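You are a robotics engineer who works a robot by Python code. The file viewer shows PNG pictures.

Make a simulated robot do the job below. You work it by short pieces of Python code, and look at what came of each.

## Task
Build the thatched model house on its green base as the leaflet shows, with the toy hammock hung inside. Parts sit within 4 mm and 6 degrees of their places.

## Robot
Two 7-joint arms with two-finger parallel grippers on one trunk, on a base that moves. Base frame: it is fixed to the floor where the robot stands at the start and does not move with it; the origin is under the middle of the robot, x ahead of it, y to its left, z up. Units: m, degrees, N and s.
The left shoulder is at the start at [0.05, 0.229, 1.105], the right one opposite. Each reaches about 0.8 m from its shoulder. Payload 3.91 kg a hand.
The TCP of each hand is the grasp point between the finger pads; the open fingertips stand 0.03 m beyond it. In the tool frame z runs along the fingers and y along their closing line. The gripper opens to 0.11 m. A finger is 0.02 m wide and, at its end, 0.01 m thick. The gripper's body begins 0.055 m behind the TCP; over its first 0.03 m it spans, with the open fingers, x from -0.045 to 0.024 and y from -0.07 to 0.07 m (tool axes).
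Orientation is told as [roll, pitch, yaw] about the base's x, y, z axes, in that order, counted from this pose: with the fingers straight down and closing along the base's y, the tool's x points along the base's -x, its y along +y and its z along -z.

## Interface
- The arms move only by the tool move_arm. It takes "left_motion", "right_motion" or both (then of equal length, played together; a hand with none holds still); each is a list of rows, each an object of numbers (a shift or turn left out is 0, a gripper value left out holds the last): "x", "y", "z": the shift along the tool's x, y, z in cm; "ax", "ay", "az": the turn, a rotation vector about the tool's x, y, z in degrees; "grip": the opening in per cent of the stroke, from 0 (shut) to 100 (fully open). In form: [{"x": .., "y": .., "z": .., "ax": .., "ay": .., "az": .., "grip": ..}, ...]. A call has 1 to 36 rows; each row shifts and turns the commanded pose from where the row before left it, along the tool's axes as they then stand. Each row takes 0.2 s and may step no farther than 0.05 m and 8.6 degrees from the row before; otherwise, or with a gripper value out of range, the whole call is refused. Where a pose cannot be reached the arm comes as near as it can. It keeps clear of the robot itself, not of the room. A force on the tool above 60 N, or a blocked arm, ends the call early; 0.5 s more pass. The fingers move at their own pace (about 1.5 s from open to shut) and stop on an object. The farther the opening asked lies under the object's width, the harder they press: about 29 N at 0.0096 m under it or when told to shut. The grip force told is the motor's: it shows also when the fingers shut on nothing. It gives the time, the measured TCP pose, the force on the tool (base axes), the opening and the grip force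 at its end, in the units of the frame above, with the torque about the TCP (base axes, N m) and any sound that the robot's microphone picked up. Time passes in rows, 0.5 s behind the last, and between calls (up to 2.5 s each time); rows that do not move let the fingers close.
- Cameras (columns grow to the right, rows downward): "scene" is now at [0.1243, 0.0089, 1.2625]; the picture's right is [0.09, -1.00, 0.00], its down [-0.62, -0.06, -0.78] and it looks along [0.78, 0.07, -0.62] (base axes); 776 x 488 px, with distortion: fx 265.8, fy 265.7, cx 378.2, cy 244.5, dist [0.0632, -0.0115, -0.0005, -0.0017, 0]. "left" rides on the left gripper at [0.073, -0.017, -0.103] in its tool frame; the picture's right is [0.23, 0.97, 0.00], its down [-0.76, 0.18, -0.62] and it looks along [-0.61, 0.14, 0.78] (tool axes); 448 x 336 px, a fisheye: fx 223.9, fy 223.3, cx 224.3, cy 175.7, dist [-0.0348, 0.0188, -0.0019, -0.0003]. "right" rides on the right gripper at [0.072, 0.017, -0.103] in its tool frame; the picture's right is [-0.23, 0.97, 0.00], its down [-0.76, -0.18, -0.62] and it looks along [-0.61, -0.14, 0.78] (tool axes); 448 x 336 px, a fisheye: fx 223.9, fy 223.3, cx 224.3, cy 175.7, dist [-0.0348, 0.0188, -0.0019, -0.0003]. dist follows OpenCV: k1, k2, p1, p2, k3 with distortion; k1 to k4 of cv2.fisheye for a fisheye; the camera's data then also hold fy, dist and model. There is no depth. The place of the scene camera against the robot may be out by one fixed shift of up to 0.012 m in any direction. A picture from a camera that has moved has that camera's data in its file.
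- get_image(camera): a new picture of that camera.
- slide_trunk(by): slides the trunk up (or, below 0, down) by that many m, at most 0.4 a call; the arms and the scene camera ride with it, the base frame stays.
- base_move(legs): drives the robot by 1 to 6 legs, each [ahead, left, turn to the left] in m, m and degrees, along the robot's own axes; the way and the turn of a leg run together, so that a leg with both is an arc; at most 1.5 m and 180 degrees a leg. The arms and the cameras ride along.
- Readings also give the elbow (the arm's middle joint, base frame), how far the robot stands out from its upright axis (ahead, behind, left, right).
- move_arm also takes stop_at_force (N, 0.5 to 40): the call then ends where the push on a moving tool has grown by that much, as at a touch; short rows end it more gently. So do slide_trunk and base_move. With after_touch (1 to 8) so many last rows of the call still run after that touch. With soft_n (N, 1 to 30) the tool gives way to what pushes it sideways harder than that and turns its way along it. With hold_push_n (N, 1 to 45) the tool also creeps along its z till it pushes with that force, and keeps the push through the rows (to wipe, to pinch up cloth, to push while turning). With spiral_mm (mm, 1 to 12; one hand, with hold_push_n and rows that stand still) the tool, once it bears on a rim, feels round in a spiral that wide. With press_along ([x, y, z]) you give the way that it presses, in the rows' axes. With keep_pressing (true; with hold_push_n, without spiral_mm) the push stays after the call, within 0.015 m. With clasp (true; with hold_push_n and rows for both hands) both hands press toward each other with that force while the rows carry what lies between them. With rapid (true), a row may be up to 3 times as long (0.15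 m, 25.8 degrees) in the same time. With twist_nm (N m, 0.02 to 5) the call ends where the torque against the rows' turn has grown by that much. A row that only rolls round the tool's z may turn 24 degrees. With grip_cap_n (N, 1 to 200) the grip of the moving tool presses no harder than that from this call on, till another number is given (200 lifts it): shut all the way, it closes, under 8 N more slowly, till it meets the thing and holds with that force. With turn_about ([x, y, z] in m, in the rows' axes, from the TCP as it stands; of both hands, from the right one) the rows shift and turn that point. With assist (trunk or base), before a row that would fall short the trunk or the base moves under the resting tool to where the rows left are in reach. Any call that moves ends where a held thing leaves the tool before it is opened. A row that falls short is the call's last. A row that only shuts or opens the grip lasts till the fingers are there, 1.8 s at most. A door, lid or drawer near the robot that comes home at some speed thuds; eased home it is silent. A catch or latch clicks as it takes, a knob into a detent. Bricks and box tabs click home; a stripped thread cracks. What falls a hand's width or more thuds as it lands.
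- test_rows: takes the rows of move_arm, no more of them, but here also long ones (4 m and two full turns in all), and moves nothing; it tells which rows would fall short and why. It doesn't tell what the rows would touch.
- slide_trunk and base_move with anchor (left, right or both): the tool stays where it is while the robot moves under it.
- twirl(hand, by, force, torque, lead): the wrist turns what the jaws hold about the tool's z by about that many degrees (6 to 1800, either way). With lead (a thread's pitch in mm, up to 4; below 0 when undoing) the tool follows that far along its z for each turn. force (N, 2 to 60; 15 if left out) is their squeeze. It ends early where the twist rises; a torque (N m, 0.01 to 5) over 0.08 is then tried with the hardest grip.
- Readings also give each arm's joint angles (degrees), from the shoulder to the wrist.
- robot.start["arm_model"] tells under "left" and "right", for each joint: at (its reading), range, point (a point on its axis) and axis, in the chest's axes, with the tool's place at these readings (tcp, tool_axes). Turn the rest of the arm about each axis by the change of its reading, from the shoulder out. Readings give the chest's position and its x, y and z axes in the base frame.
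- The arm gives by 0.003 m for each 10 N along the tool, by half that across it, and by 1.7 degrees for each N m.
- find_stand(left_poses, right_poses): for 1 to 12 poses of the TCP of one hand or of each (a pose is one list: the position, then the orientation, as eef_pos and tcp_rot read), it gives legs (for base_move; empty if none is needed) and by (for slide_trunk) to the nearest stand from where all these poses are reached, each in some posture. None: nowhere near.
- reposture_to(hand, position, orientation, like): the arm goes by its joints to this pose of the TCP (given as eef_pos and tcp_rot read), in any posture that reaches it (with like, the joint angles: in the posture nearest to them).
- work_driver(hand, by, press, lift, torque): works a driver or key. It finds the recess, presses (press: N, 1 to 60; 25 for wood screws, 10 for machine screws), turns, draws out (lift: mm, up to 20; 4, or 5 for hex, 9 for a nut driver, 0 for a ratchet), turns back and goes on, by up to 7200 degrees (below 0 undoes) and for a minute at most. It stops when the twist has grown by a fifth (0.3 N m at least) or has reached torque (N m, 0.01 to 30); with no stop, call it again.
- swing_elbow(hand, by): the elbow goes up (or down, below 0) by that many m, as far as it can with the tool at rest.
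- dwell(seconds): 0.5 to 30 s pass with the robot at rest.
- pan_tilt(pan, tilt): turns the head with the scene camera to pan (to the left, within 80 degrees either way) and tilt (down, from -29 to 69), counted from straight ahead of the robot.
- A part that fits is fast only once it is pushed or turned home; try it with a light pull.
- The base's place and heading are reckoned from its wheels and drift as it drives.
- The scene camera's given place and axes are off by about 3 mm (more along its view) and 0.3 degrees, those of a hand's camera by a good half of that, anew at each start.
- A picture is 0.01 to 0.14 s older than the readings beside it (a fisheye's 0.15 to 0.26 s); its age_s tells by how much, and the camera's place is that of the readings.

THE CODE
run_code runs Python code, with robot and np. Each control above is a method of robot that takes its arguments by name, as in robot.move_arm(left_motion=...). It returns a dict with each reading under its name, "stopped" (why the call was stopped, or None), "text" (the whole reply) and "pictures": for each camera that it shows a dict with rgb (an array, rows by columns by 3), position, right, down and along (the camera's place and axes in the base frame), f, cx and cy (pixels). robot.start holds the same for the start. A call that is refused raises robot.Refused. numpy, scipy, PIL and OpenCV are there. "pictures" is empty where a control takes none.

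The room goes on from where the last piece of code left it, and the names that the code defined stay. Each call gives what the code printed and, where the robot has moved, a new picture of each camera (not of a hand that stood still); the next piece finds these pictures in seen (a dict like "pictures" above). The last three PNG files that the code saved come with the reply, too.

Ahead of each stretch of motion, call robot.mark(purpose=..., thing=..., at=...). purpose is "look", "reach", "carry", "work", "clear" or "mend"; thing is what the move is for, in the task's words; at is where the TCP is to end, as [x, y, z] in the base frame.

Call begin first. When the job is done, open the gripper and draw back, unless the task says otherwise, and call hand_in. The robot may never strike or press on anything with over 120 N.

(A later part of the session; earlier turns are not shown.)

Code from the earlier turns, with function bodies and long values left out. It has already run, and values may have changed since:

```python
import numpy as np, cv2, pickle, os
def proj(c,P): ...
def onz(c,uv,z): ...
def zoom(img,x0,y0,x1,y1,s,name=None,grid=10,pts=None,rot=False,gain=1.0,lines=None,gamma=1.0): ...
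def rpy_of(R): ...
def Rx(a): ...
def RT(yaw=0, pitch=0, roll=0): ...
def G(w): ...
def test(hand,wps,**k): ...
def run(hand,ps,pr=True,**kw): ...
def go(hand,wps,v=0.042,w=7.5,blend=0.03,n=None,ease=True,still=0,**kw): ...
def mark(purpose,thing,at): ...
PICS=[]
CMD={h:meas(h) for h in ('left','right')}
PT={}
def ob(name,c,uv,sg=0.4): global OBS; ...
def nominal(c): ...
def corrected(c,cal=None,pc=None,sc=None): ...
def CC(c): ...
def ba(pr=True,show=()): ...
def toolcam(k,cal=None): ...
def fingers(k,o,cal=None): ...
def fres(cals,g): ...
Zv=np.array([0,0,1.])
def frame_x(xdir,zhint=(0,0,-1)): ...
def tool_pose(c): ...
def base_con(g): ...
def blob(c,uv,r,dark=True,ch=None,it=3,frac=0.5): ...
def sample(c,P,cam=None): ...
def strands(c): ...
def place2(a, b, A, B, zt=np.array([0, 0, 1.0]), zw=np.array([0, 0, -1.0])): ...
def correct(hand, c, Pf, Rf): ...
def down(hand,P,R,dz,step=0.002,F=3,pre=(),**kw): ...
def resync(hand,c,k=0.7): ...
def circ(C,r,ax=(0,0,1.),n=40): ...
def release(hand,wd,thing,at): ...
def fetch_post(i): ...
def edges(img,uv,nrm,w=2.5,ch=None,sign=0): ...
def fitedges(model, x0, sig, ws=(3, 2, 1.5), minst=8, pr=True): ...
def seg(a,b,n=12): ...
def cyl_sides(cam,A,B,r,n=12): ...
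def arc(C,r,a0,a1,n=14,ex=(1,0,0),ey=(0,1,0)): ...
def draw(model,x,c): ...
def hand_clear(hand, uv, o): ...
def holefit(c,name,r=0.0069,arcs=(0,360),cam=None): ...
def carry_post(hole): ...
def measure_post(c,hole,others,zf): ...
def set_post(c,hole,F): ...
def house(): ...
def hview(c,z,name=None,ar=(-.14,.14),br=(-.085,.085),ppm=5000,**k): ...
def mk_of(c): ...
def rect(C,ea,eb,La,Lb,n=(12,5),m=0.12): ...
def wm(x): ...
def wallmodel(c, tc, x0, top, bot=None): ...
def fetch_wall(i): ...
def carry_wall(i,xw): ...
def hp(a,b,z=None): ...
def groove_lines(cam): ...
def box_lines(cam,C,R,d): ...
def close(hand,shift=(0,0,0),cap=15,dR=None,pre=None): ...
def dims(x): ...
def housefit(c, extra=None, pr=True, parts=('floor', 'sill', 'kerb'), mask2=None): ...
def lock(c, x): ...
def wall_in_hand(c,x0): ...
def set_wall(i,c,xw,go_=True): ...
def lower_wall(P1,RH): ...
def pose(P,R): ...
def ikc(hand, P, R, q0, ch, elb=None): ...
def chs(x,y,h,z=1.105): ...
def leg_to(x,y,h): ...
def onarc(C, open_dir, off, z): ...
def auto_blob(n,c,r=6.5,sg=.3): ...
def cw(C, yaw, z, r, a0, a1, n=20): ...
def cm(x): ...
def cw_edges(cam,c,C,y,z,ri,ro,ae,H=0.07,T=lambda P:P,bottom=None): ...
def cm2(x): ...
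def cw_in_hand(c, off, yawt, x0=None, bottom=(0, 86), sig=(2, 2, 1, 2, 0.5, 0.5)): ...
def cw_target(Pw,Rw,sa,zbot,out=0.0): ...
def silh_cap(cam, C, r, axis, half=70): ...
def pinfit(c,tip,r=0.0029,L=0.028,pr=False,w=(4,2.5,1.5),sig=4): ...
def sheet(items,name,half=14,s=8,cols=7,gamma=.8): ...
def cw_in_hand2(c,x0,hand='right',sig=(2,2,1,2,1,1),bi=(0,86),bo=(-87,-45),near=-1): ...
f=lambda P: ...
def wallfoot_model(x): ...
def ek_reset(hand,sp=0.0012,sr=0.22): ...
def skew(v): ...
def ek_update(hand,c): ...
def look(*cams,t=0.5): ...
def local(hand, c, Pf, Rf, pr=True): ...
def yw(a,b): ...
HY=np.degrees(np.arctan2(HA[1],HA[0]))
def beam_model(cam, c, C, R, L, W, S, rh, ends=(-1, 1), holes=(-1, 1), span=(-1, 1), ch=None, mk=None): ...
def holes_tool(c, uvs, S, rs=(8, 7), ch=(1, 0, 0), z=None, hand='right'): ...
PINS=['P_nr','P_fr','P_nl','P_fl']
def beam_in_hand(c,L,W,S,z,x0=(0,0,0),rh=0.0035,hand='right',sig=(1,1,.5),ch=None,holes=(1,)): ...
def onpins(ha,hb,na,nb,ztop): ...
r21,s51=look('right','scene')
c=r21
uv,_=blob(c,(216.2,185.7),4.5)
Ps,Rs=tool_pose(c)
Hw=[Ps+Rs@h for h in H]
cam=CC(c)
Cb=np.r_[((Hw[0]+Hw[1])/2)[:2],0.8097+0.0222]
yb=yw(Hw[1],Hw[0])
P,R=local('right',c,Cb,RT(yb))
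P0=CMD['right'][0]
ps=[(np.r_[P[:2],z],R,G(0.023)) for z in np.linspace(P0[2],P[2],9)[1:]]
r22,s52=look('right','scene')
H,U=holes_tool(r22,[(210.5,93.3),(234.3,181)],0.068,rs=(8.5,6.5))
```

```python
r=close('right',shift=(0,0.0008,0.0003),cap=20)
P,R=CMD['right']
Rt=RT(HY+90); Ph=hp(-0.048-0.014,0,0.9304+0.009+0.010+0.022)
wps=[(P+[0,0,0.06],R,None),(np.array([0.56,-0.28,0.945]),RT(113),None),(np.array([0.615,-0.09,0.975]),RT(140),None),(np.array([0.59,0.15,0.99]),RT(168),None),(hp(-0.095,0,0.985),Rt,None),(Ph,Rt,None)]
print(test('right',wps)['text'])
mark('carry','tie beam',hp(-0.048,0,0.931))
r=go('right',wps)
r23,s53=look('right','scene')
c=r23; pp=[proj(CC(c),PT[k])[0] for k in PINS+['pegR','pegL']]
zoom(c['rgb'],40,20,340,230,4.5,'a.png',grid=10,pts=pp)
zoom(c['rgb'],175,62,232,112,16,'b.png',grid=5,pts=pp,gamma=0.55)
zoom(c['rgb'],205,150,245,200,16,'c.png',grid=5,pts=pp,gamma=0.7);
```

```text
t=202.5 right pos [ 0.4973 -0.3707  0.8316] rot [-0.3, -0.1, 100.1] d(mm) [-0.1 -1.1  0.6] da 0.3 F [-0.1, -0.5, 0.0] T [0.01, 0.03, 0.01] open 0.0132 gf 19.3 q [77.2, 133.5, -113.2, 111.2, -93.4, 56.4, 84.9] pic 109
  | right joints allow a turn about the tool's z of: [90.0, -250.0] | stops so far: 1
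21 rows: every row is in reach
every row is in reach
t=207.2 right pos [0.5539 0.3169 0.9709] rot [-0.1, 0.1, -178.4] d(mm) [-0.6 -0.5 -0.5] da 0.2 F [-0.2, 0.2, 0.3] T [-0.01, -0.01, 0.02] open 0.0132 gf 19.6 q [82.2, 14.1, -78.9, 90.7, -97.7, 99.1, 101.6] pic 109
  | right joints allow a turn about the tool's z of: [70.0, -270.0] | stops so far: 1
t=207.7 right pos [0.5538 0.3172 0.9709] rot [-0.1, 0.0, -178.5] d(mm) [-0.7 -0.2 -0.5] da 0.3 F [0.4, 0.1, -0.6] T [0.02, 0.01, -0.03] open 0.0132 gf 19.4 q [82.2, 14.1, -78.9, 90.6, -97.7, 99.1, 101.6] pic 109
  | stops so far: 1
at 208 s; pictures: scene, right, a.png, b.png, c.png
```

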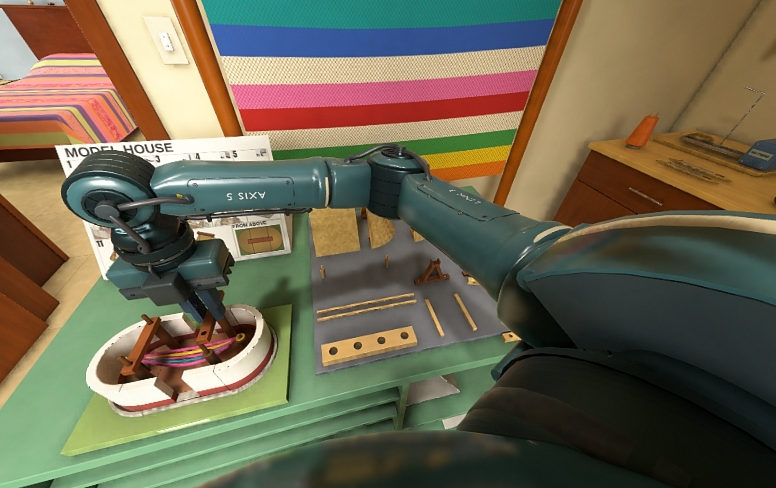

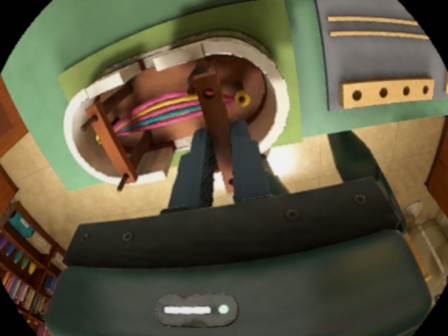

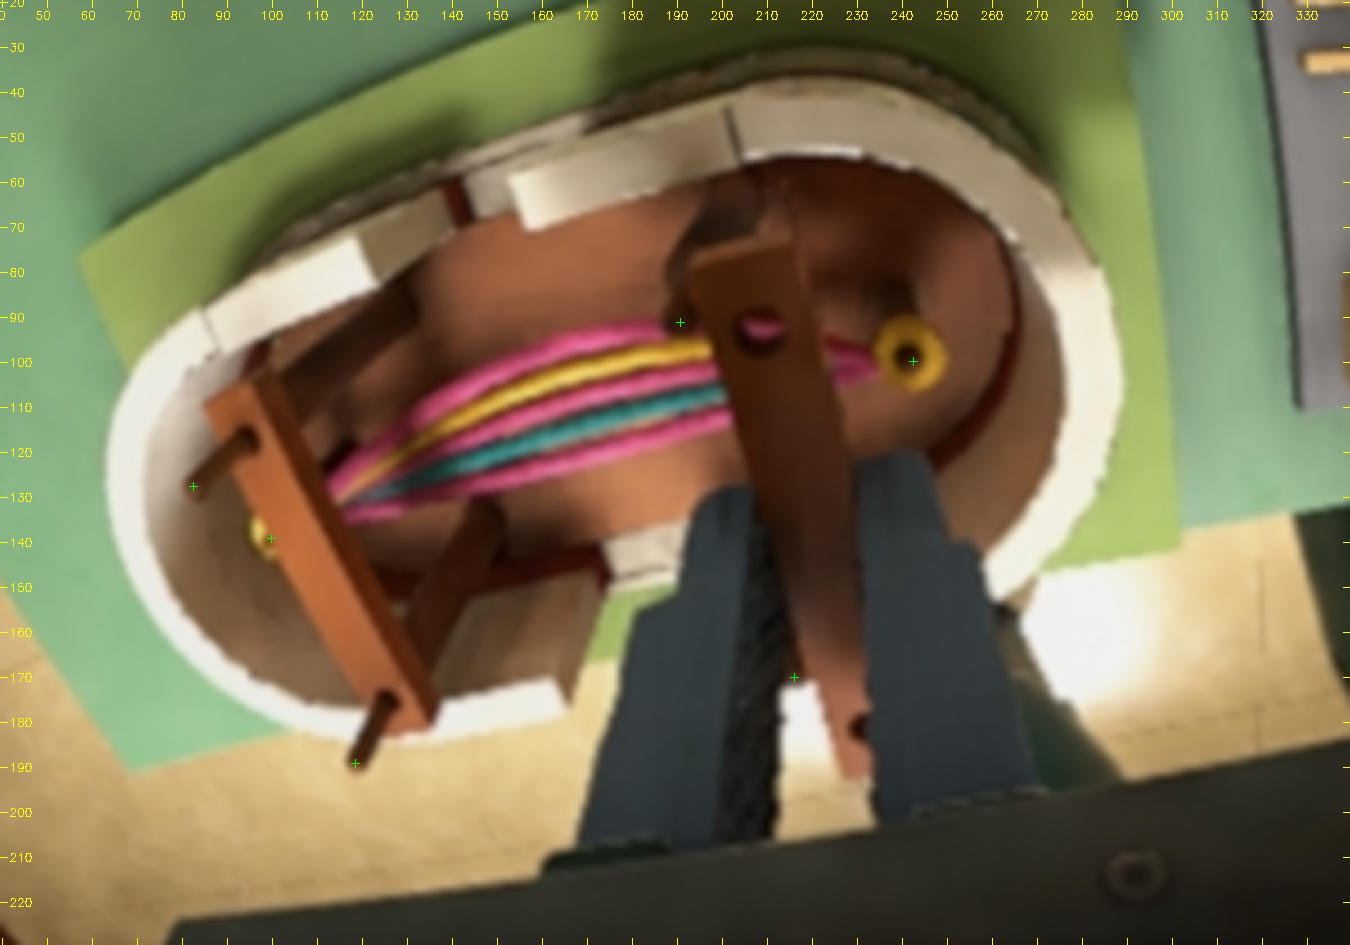

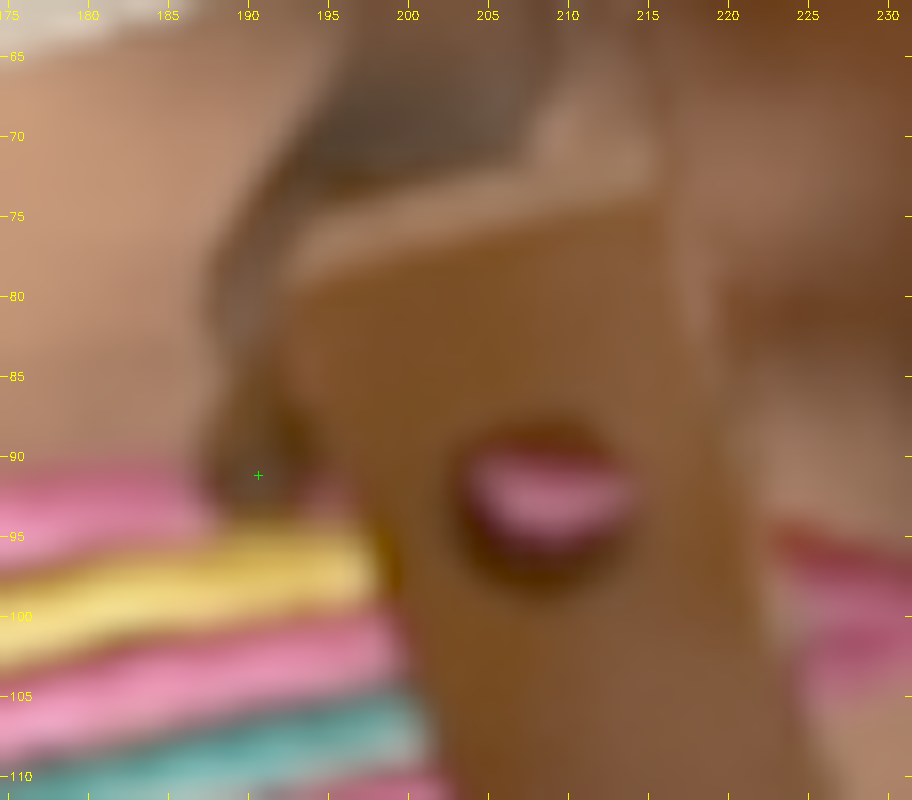

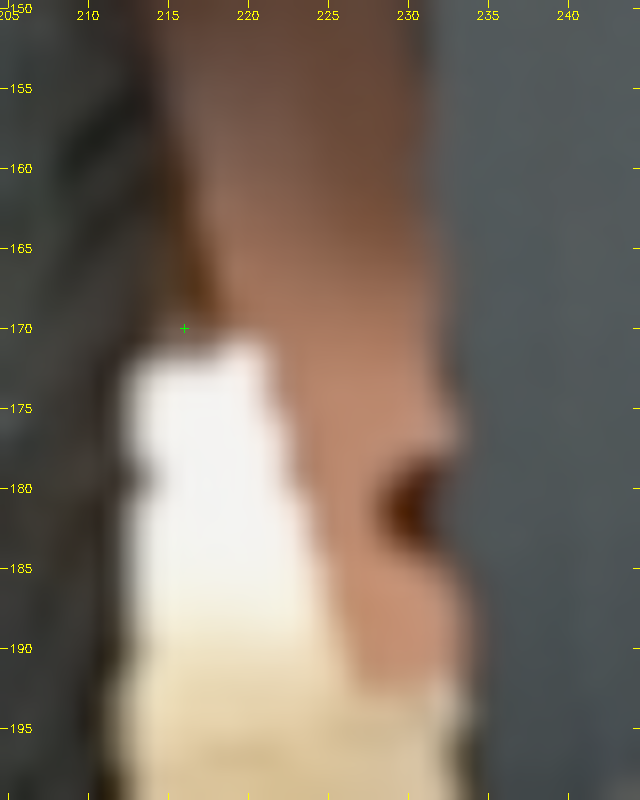

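```python
ob('P_fr',c,(190.4,90.6),.5); ob('P_nr',c,(215.9,169.6),.6)
for n in ['ft1','ft2','ft3']: auto_blob(n,c,r=6.5,sg=.4)
uv,img,x=pinfit(c,PT['P_nl'],w=(2.5,2,1.5),sig=2,L=0.016); print(uv,x); ob('P_nl',c,uv,.6)
ba(pr=False)
tc=toolcam('right')
a=onz(tc,(208.4,93.3),0.022)[0]; b=onz(tc,(232.7,181.2),0.022)[0]; print(a*1e3,b*1e3)
ha=np.array([34.0,-0.1,22])*1e-3; hb=np.array([-34.0,-0.1,22])*1e-3
Pf,Rf=onpins(ha,hb,'P_fr','P_nr',0.9303+0.010+0.005)
print(Pf,rpy_of(Rf),tool_pose(c)[0])
P,R=local('right',c,Pf,Rf)
P0=CMD['right'][0]
r=down('right',P,R,0.044,step=0.003,F=3,pre=[((P+P0)/2+0.001*Zv,R,None),(P,R,None)])
r24,s54=look('right','scene')
zoom(r24['rgb'],40,20,340,230,4.5,'a.png',grid=10,pts=[proj(CC(r24),PT[k])[0] for k in PINS])
zoom(s54['rgb'],90,270,290,410,6,'b.png',grid=10,pts=[proj(CC(s54),PT[k])[0] for k in PINS]);
```

```text
ft1 111 [-0.4 -0.2] 4.8
ft2 111 [-0.4 -0.1] 4.4
ft3 111 [-0.4 -0.2] 4.0
[118.932  188.6959] [0.4029 0.4576 2.5152]
[34.2139 -0.1143 22.    ] [-33.6591  -0.0539  22.    ]
[0.5536 0.3314 0.9673] [   0.        0.     -178.1181] [0.5541 0.3179 0.9707]
move by [-0.5 13.4 -3.4] turn [-0.1  -0.06  0.33]
t=211.6 right pos [0.5545 0.3302 0.9318] rot [-0.1, 0.1, -177.9] d(mm) [0. 0. 0.] da 0.0 F [-0.5, -0.4, 1.1] T [0.0, 0.01, 0.0] open 0.0132 gf 19.5 q [79.0, 12.0, -81.8, 87.1, -101.1, 95.2, 99.8] pic 111
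STOPPED stopped in row 16 (right hand): the force on the tool changed by as much as was asked; the commanded pose now lies on the row's line, as far along as the tool got
  | right joints allow a turn about the tool's z of: [80.0, -270.0] | stops so far: 1 | stopped in row 16 (right hand): the force on the tool changed by as much as was asked; the commanded pose now lies on the row's line, as far along as the tool got
t=212.1 right pos [0.5546 0.3301 0.9318] rot [-0.1, 0.1, -177.9] d(mm) [ 0.6 -0.9  0. ] da 0.2 F [-0.2, -0.8, 0.2] T [-0.01, 0.01, -0.01] open 0.0132 gf 19.2 q [79.0, 12.0, -81.8, 87.1, -101.1, 95.2, 99.8] pic 111
  | stops so far: 1
at 212 s; pictures: scene, right, a.png, b.png
```

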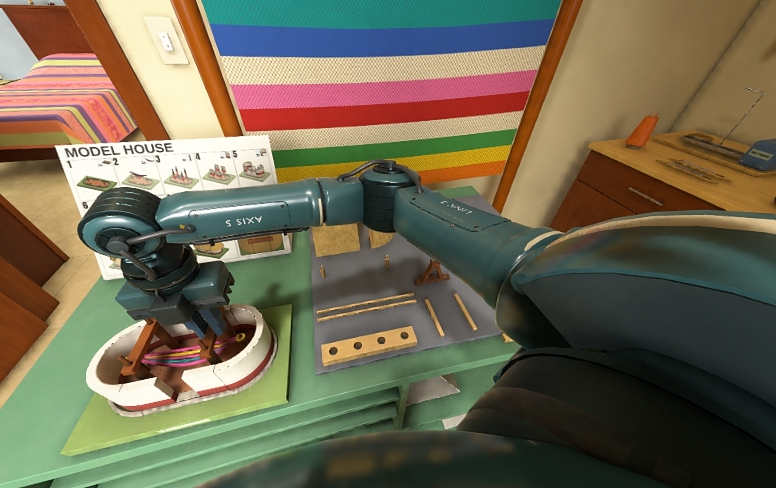

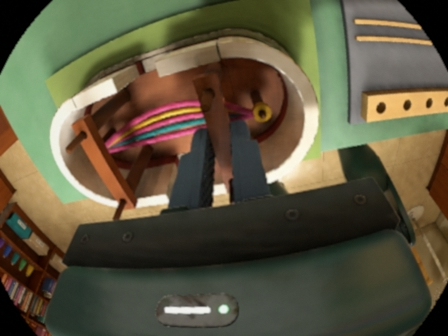

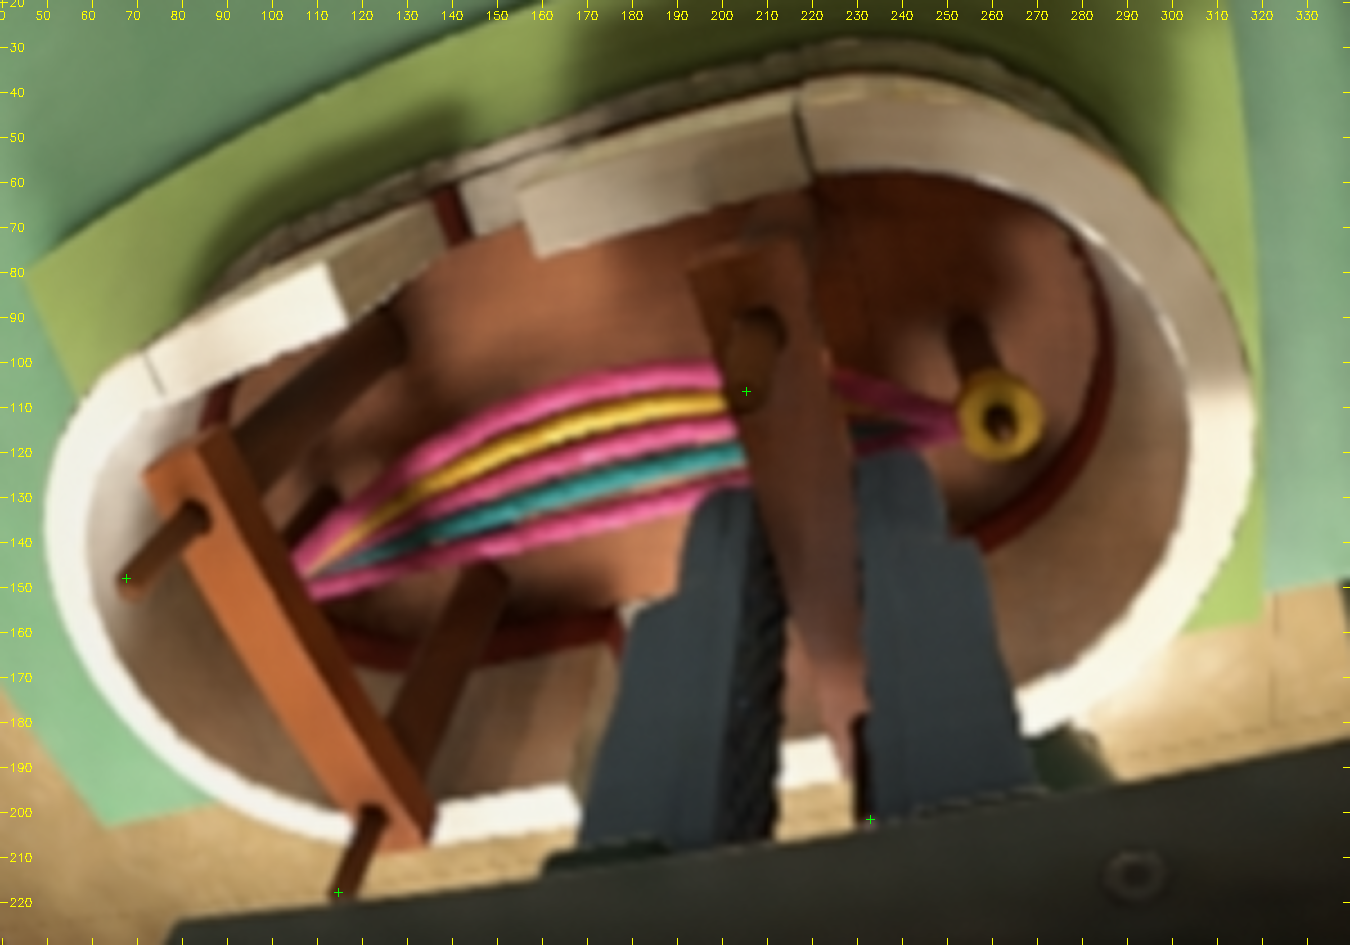

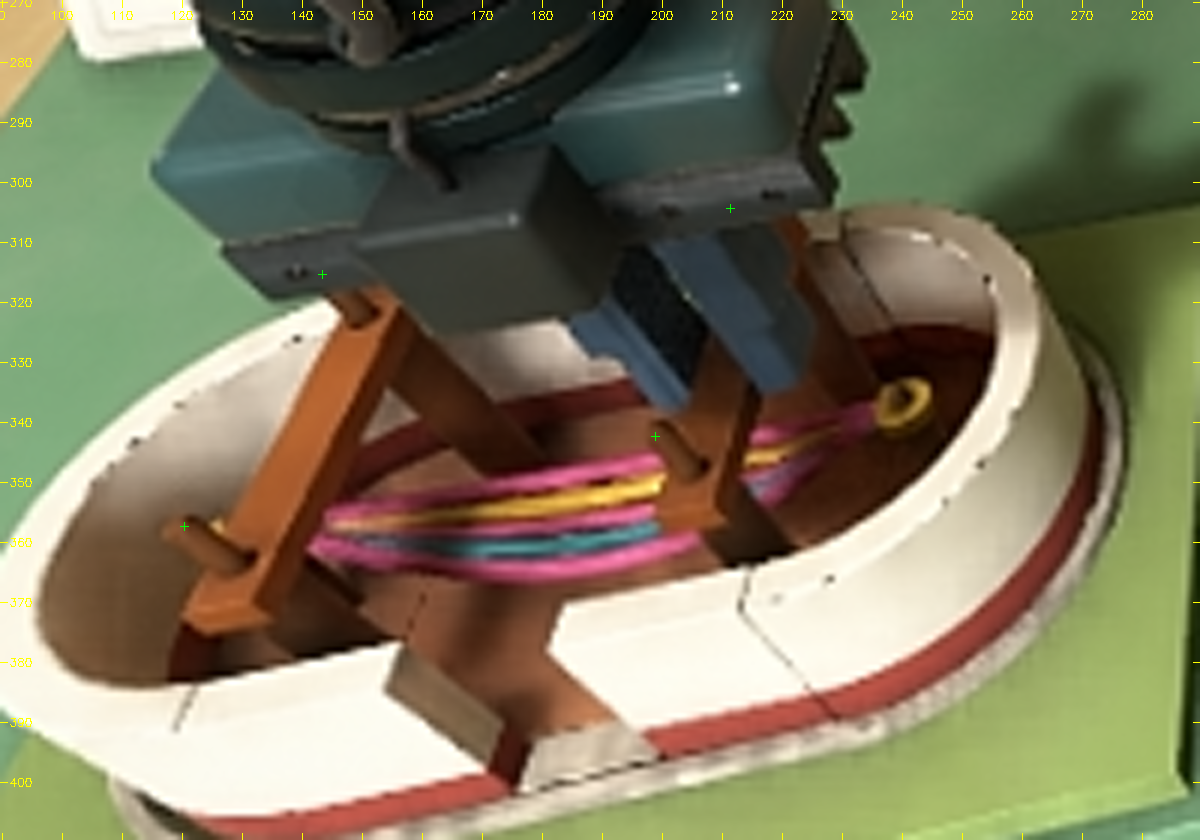

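```python
c=r21
zoom(c['rgb'],190,158,250,215,20,'a.png',grid=5,gamma=.75)
zoom(PICS[72]['rgb'],490,335,600,375,12,'b.png',grid=5,gamma=.75)
zoom(s51['rgb'],490,315,560,352,18,'c.png',grid=5,gamma=.75);
```

```text
at 212 s; pictures: a.png, b.png, c.png
```

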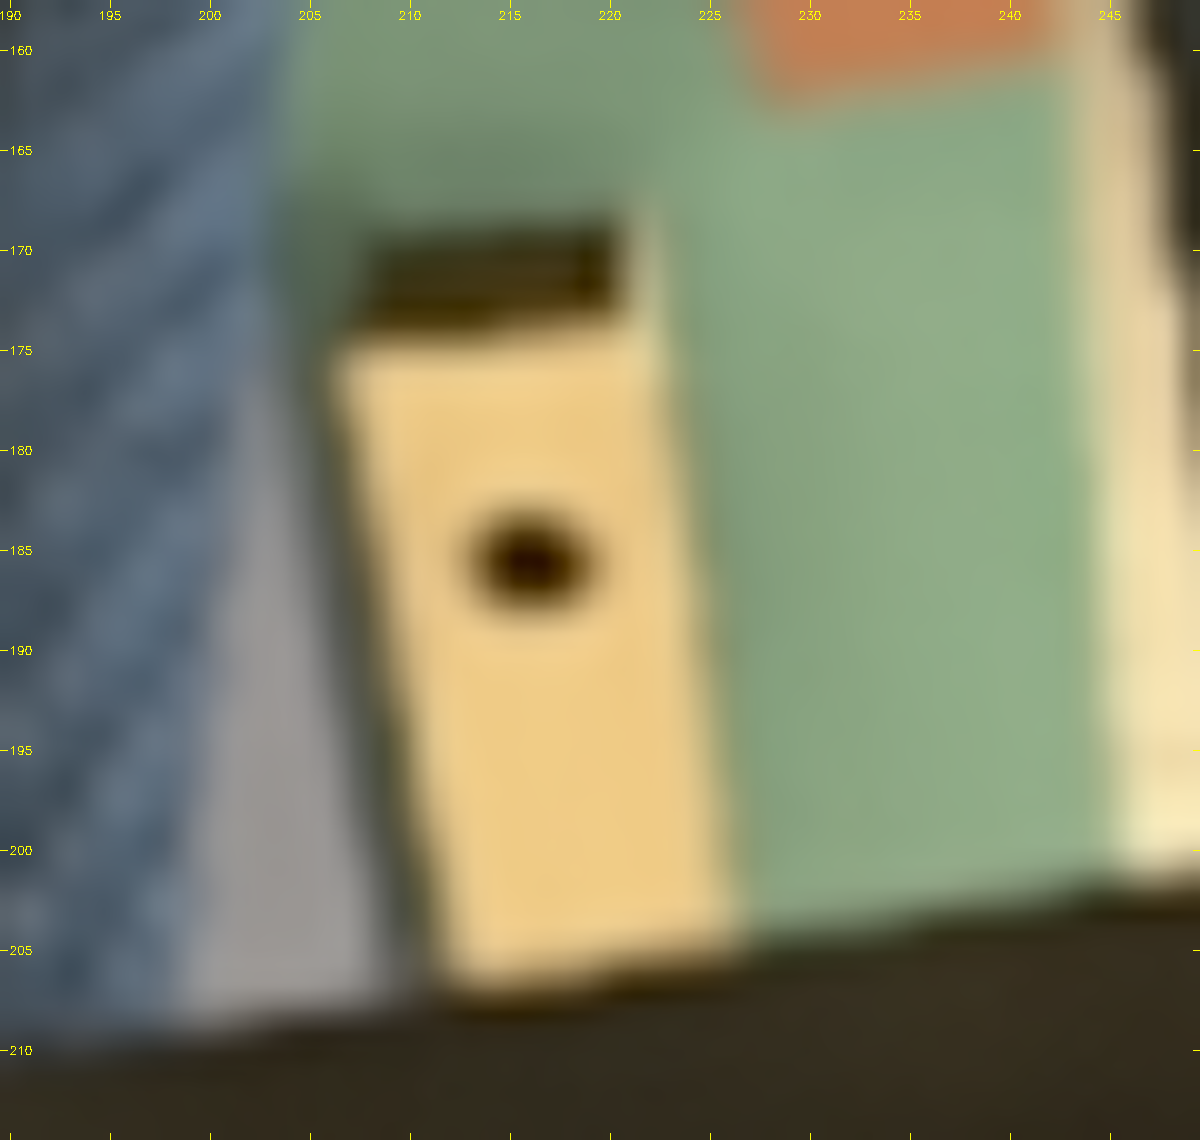

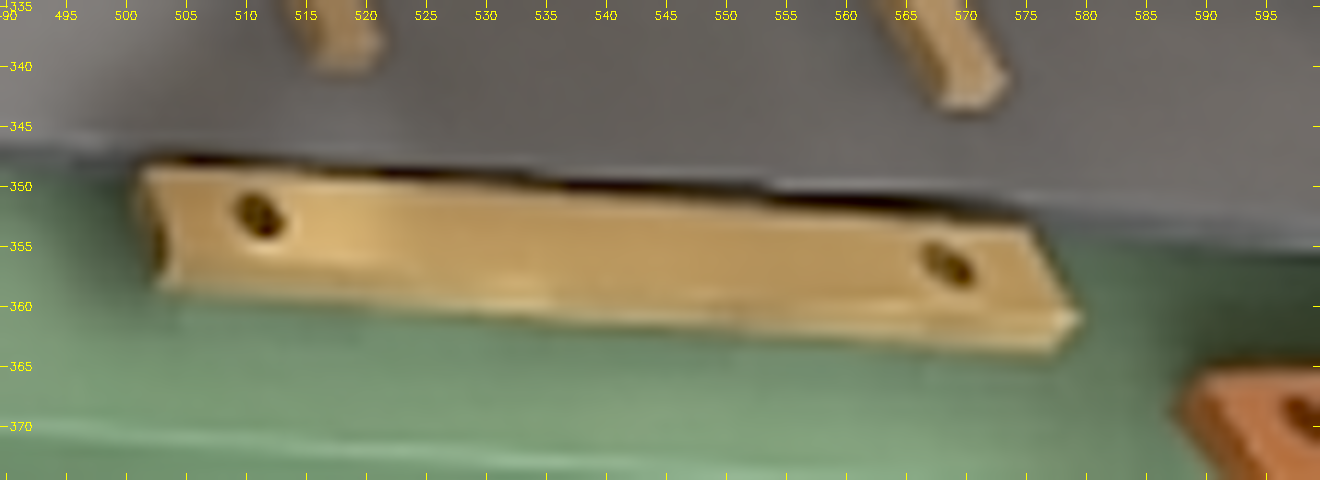

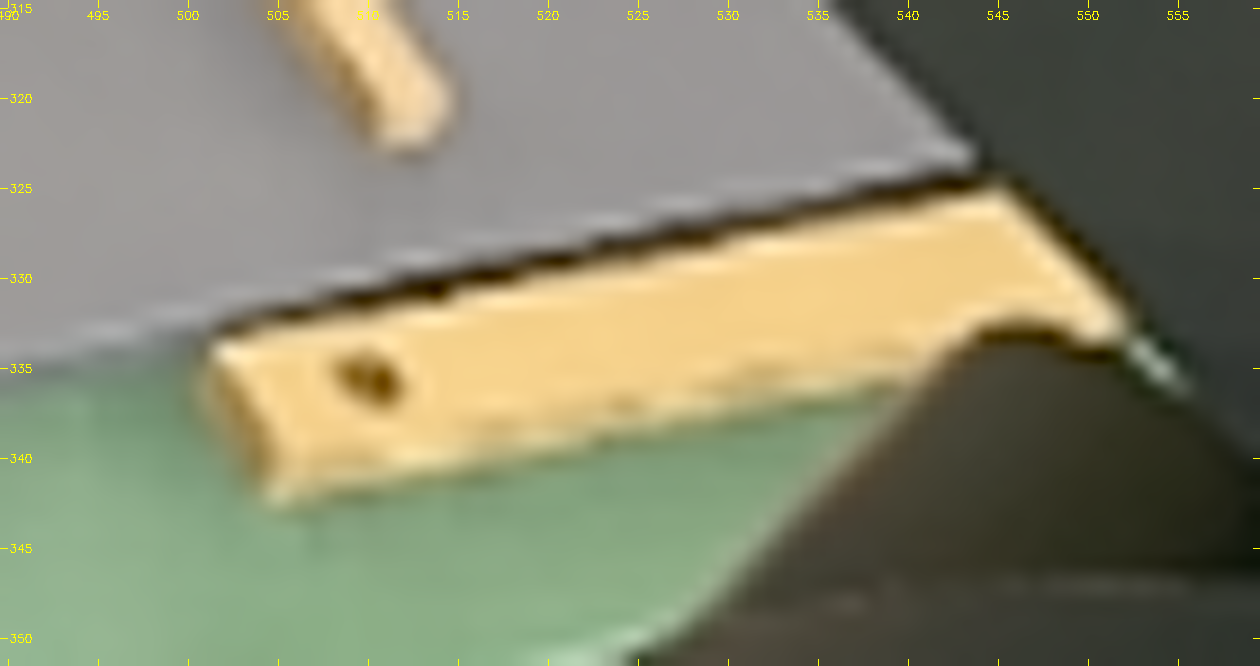

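```python
P,R=CMD['right']
wp1=(PT['wp1a']+PT['wp1b'])/2; yp=yw(PT['wp1b'],PT['wp1a'])%360; print(wp1,yp)
g=G(0.028)
wps=[(P+0.058*Zv,R,g),(np.array([0.60,0.13,0.99]),RT(210),g),(np.array([0.605,-0.07,0.96]),RT(242),g),(np.r_[wp1[:2]+[0.02,0.03],0.905],RT(yp-4),g),(np.r_[wp1[:2]+[0.001,0],0.864],RT(yp),g)]
print(test('right',wps)['text'])
release('right',0.028,'tie beam',P+0.06*Zv)
mark('reach','wall plate',np.r_[wp1[:2],0.835])
r=go('right',wps)
r25,s55=look('right','scene')
zoom(r25['rgb'],100,0,448,230,4,'a.png',grid=50,pts=[proj(CC(r25),PT[k])[0] for k in ['wp1a','wp1b','tr1a','tr1b']])
zoom(s55['rgb'],75,285,295,435,6,'b.png',grid=10,pts=[proj(CC(s55),PT[k])[0] for k in PINS]);
```

```text
[ 0.5087 -0.2492  0.8094] 272.311195436304
19 rows: every row is in reach
every row is in reach
t=216.9 right pos [ 0.5104 -0.2499  0.8662] rot [0.2, 0.1, -87.5] d(mm) [ 0.7 -0.7  2.2] da 0.3 F [0.0, 0.3, -0.4] T [0.02, 0.0, -0.03] open 0.0281 gf 0.0 q [65.5, 126.9, -102.1, 131.1, -100.3, 56.2, -58.8] pic 113
  | right joints allow a turn about the tool's z of: [230.0, -110.0] | stops so far: 1
t=217.4 right pos [ 0.51   -0.2501  0.8662] rot [0.2, 0.1, -87.6] d(mm) [ 0.3 -0.9  2.2] da 0.2 F [0.0, 0.4, 0.2] T [0.04, -0.01, 0.0] open 0.0281 gf 0.2 q [65.5, 127.0, -102.1, 131.1, -100.4, 56.2, -58.8] pic 113
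  | stops so far: 1
at 217 s; pictures: scene, right, a.png, b.png
```

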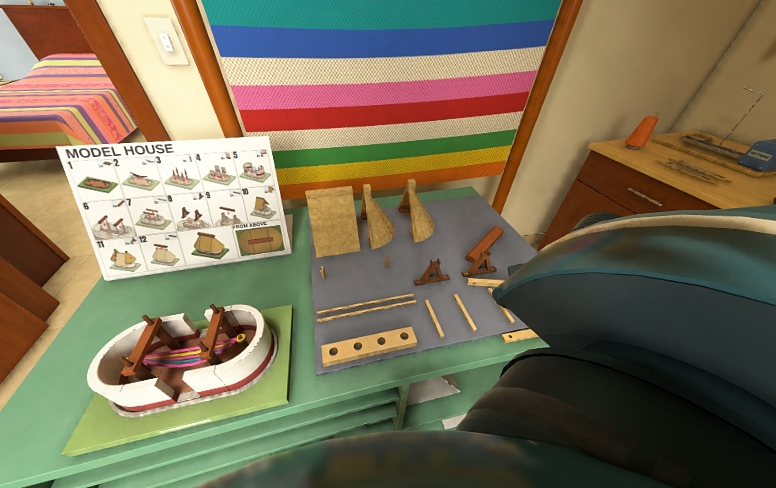

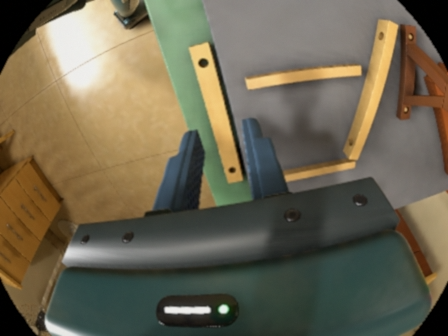

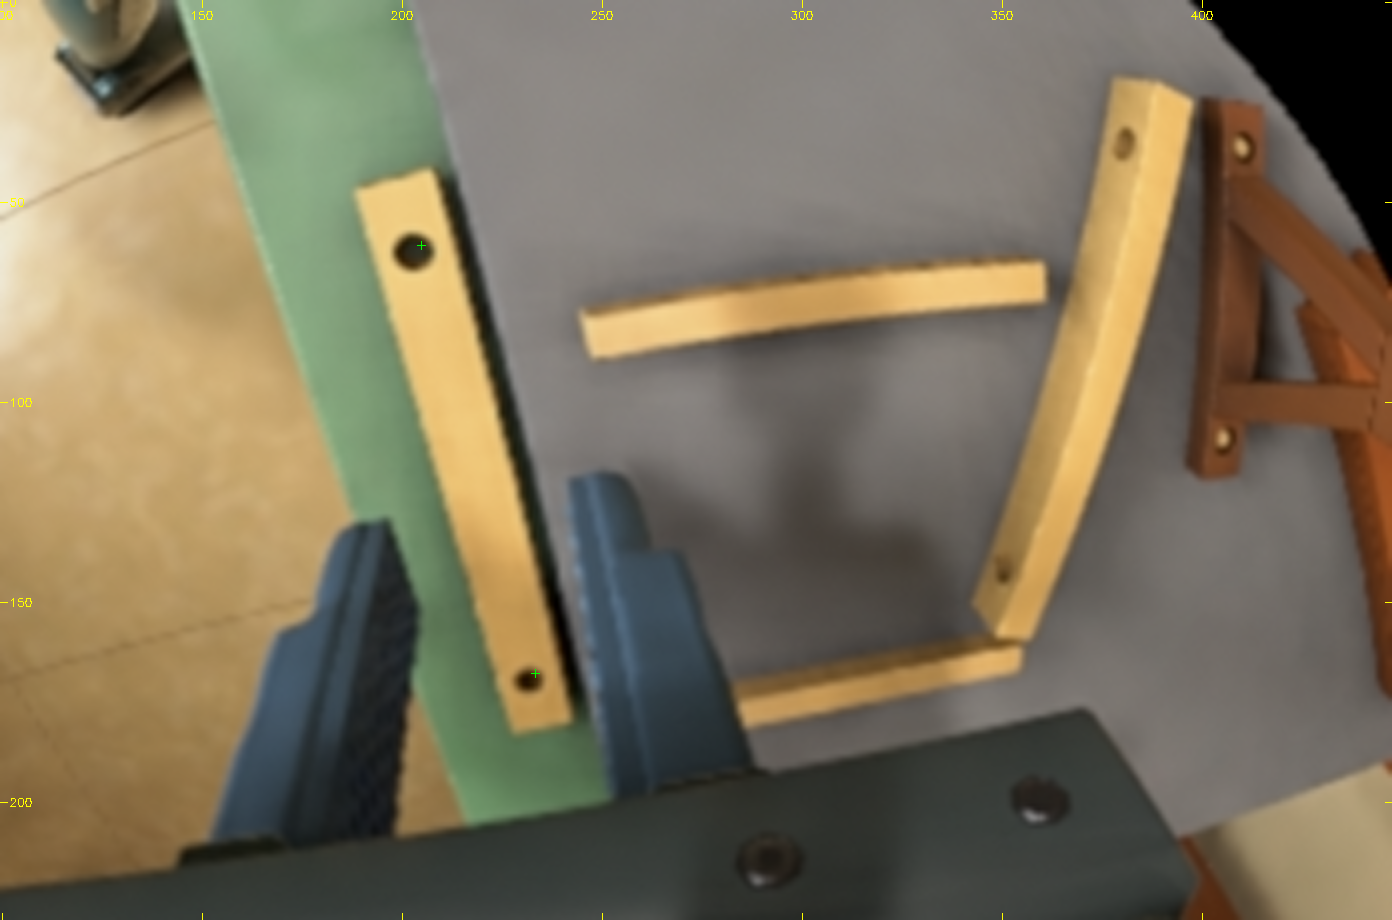

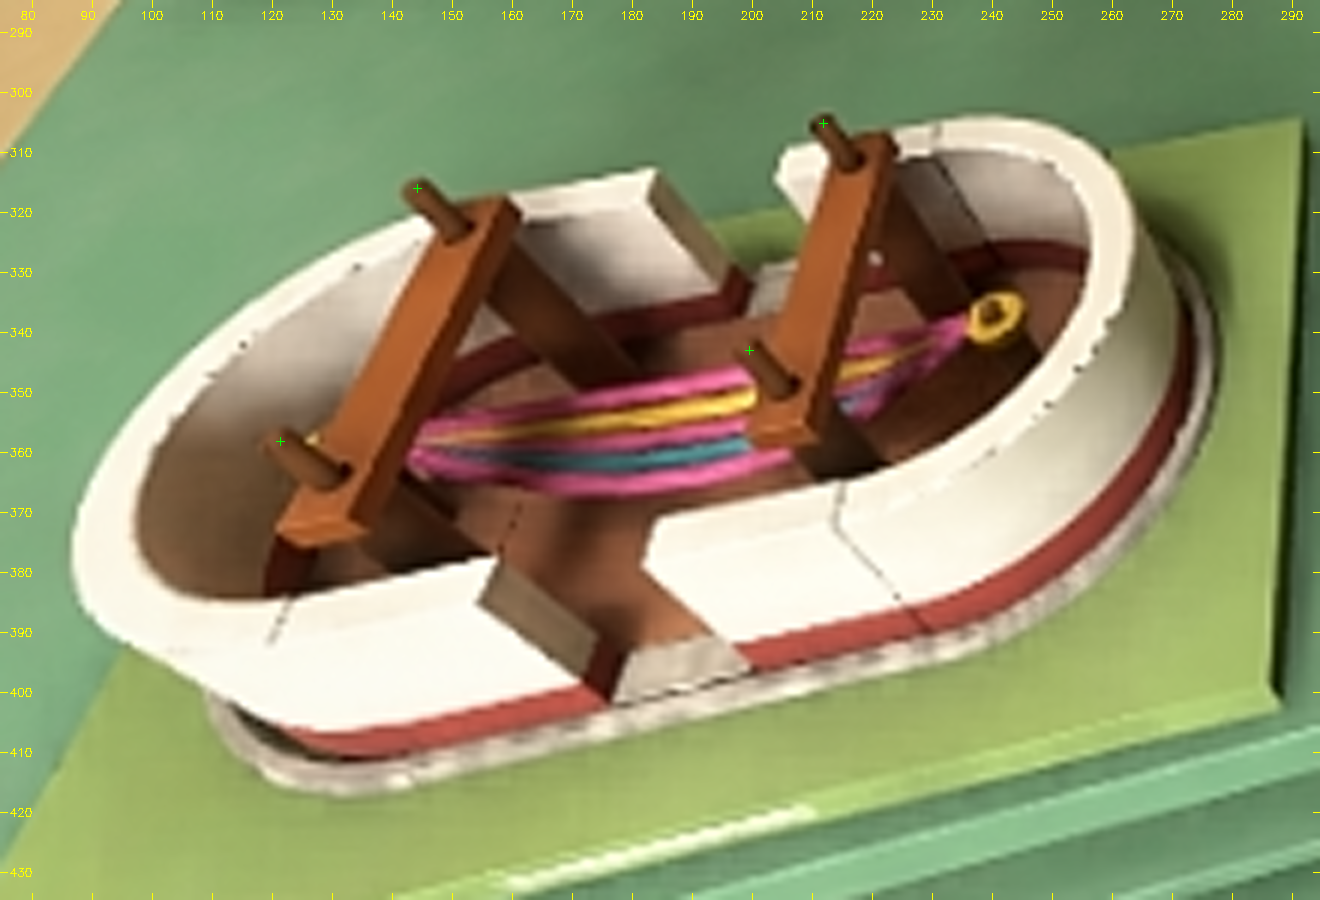

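```python
c=r25
H,U=holes_tool(c,[(203,62.5),(231.6,169.5)],0.096,rs=(7,5.3))
ob('wp1a',c,U[0],.3); ob('wp1b',c,U[1],.3)
zoom(c['rgb'],335,10,425,175,8,'a.png',grid=5,gamma=.9)
zoom(PICS[72]['rgb'],465,250,560,320,13,'b.png',grid=5,gamma=.8)
zoom(s55['rgb'],455,245,510,295,20,'c.png',grid=5,gamma=.8);
```

```text
uv [[202.9, 62.5], [231.7, 169.7]] z by spacing 54.6 holes [[48.49, -2.45, 54.6], [-47.51, -2.67, 54.6]]
at 217 s; pictures: a.png, b.png, c.png
```

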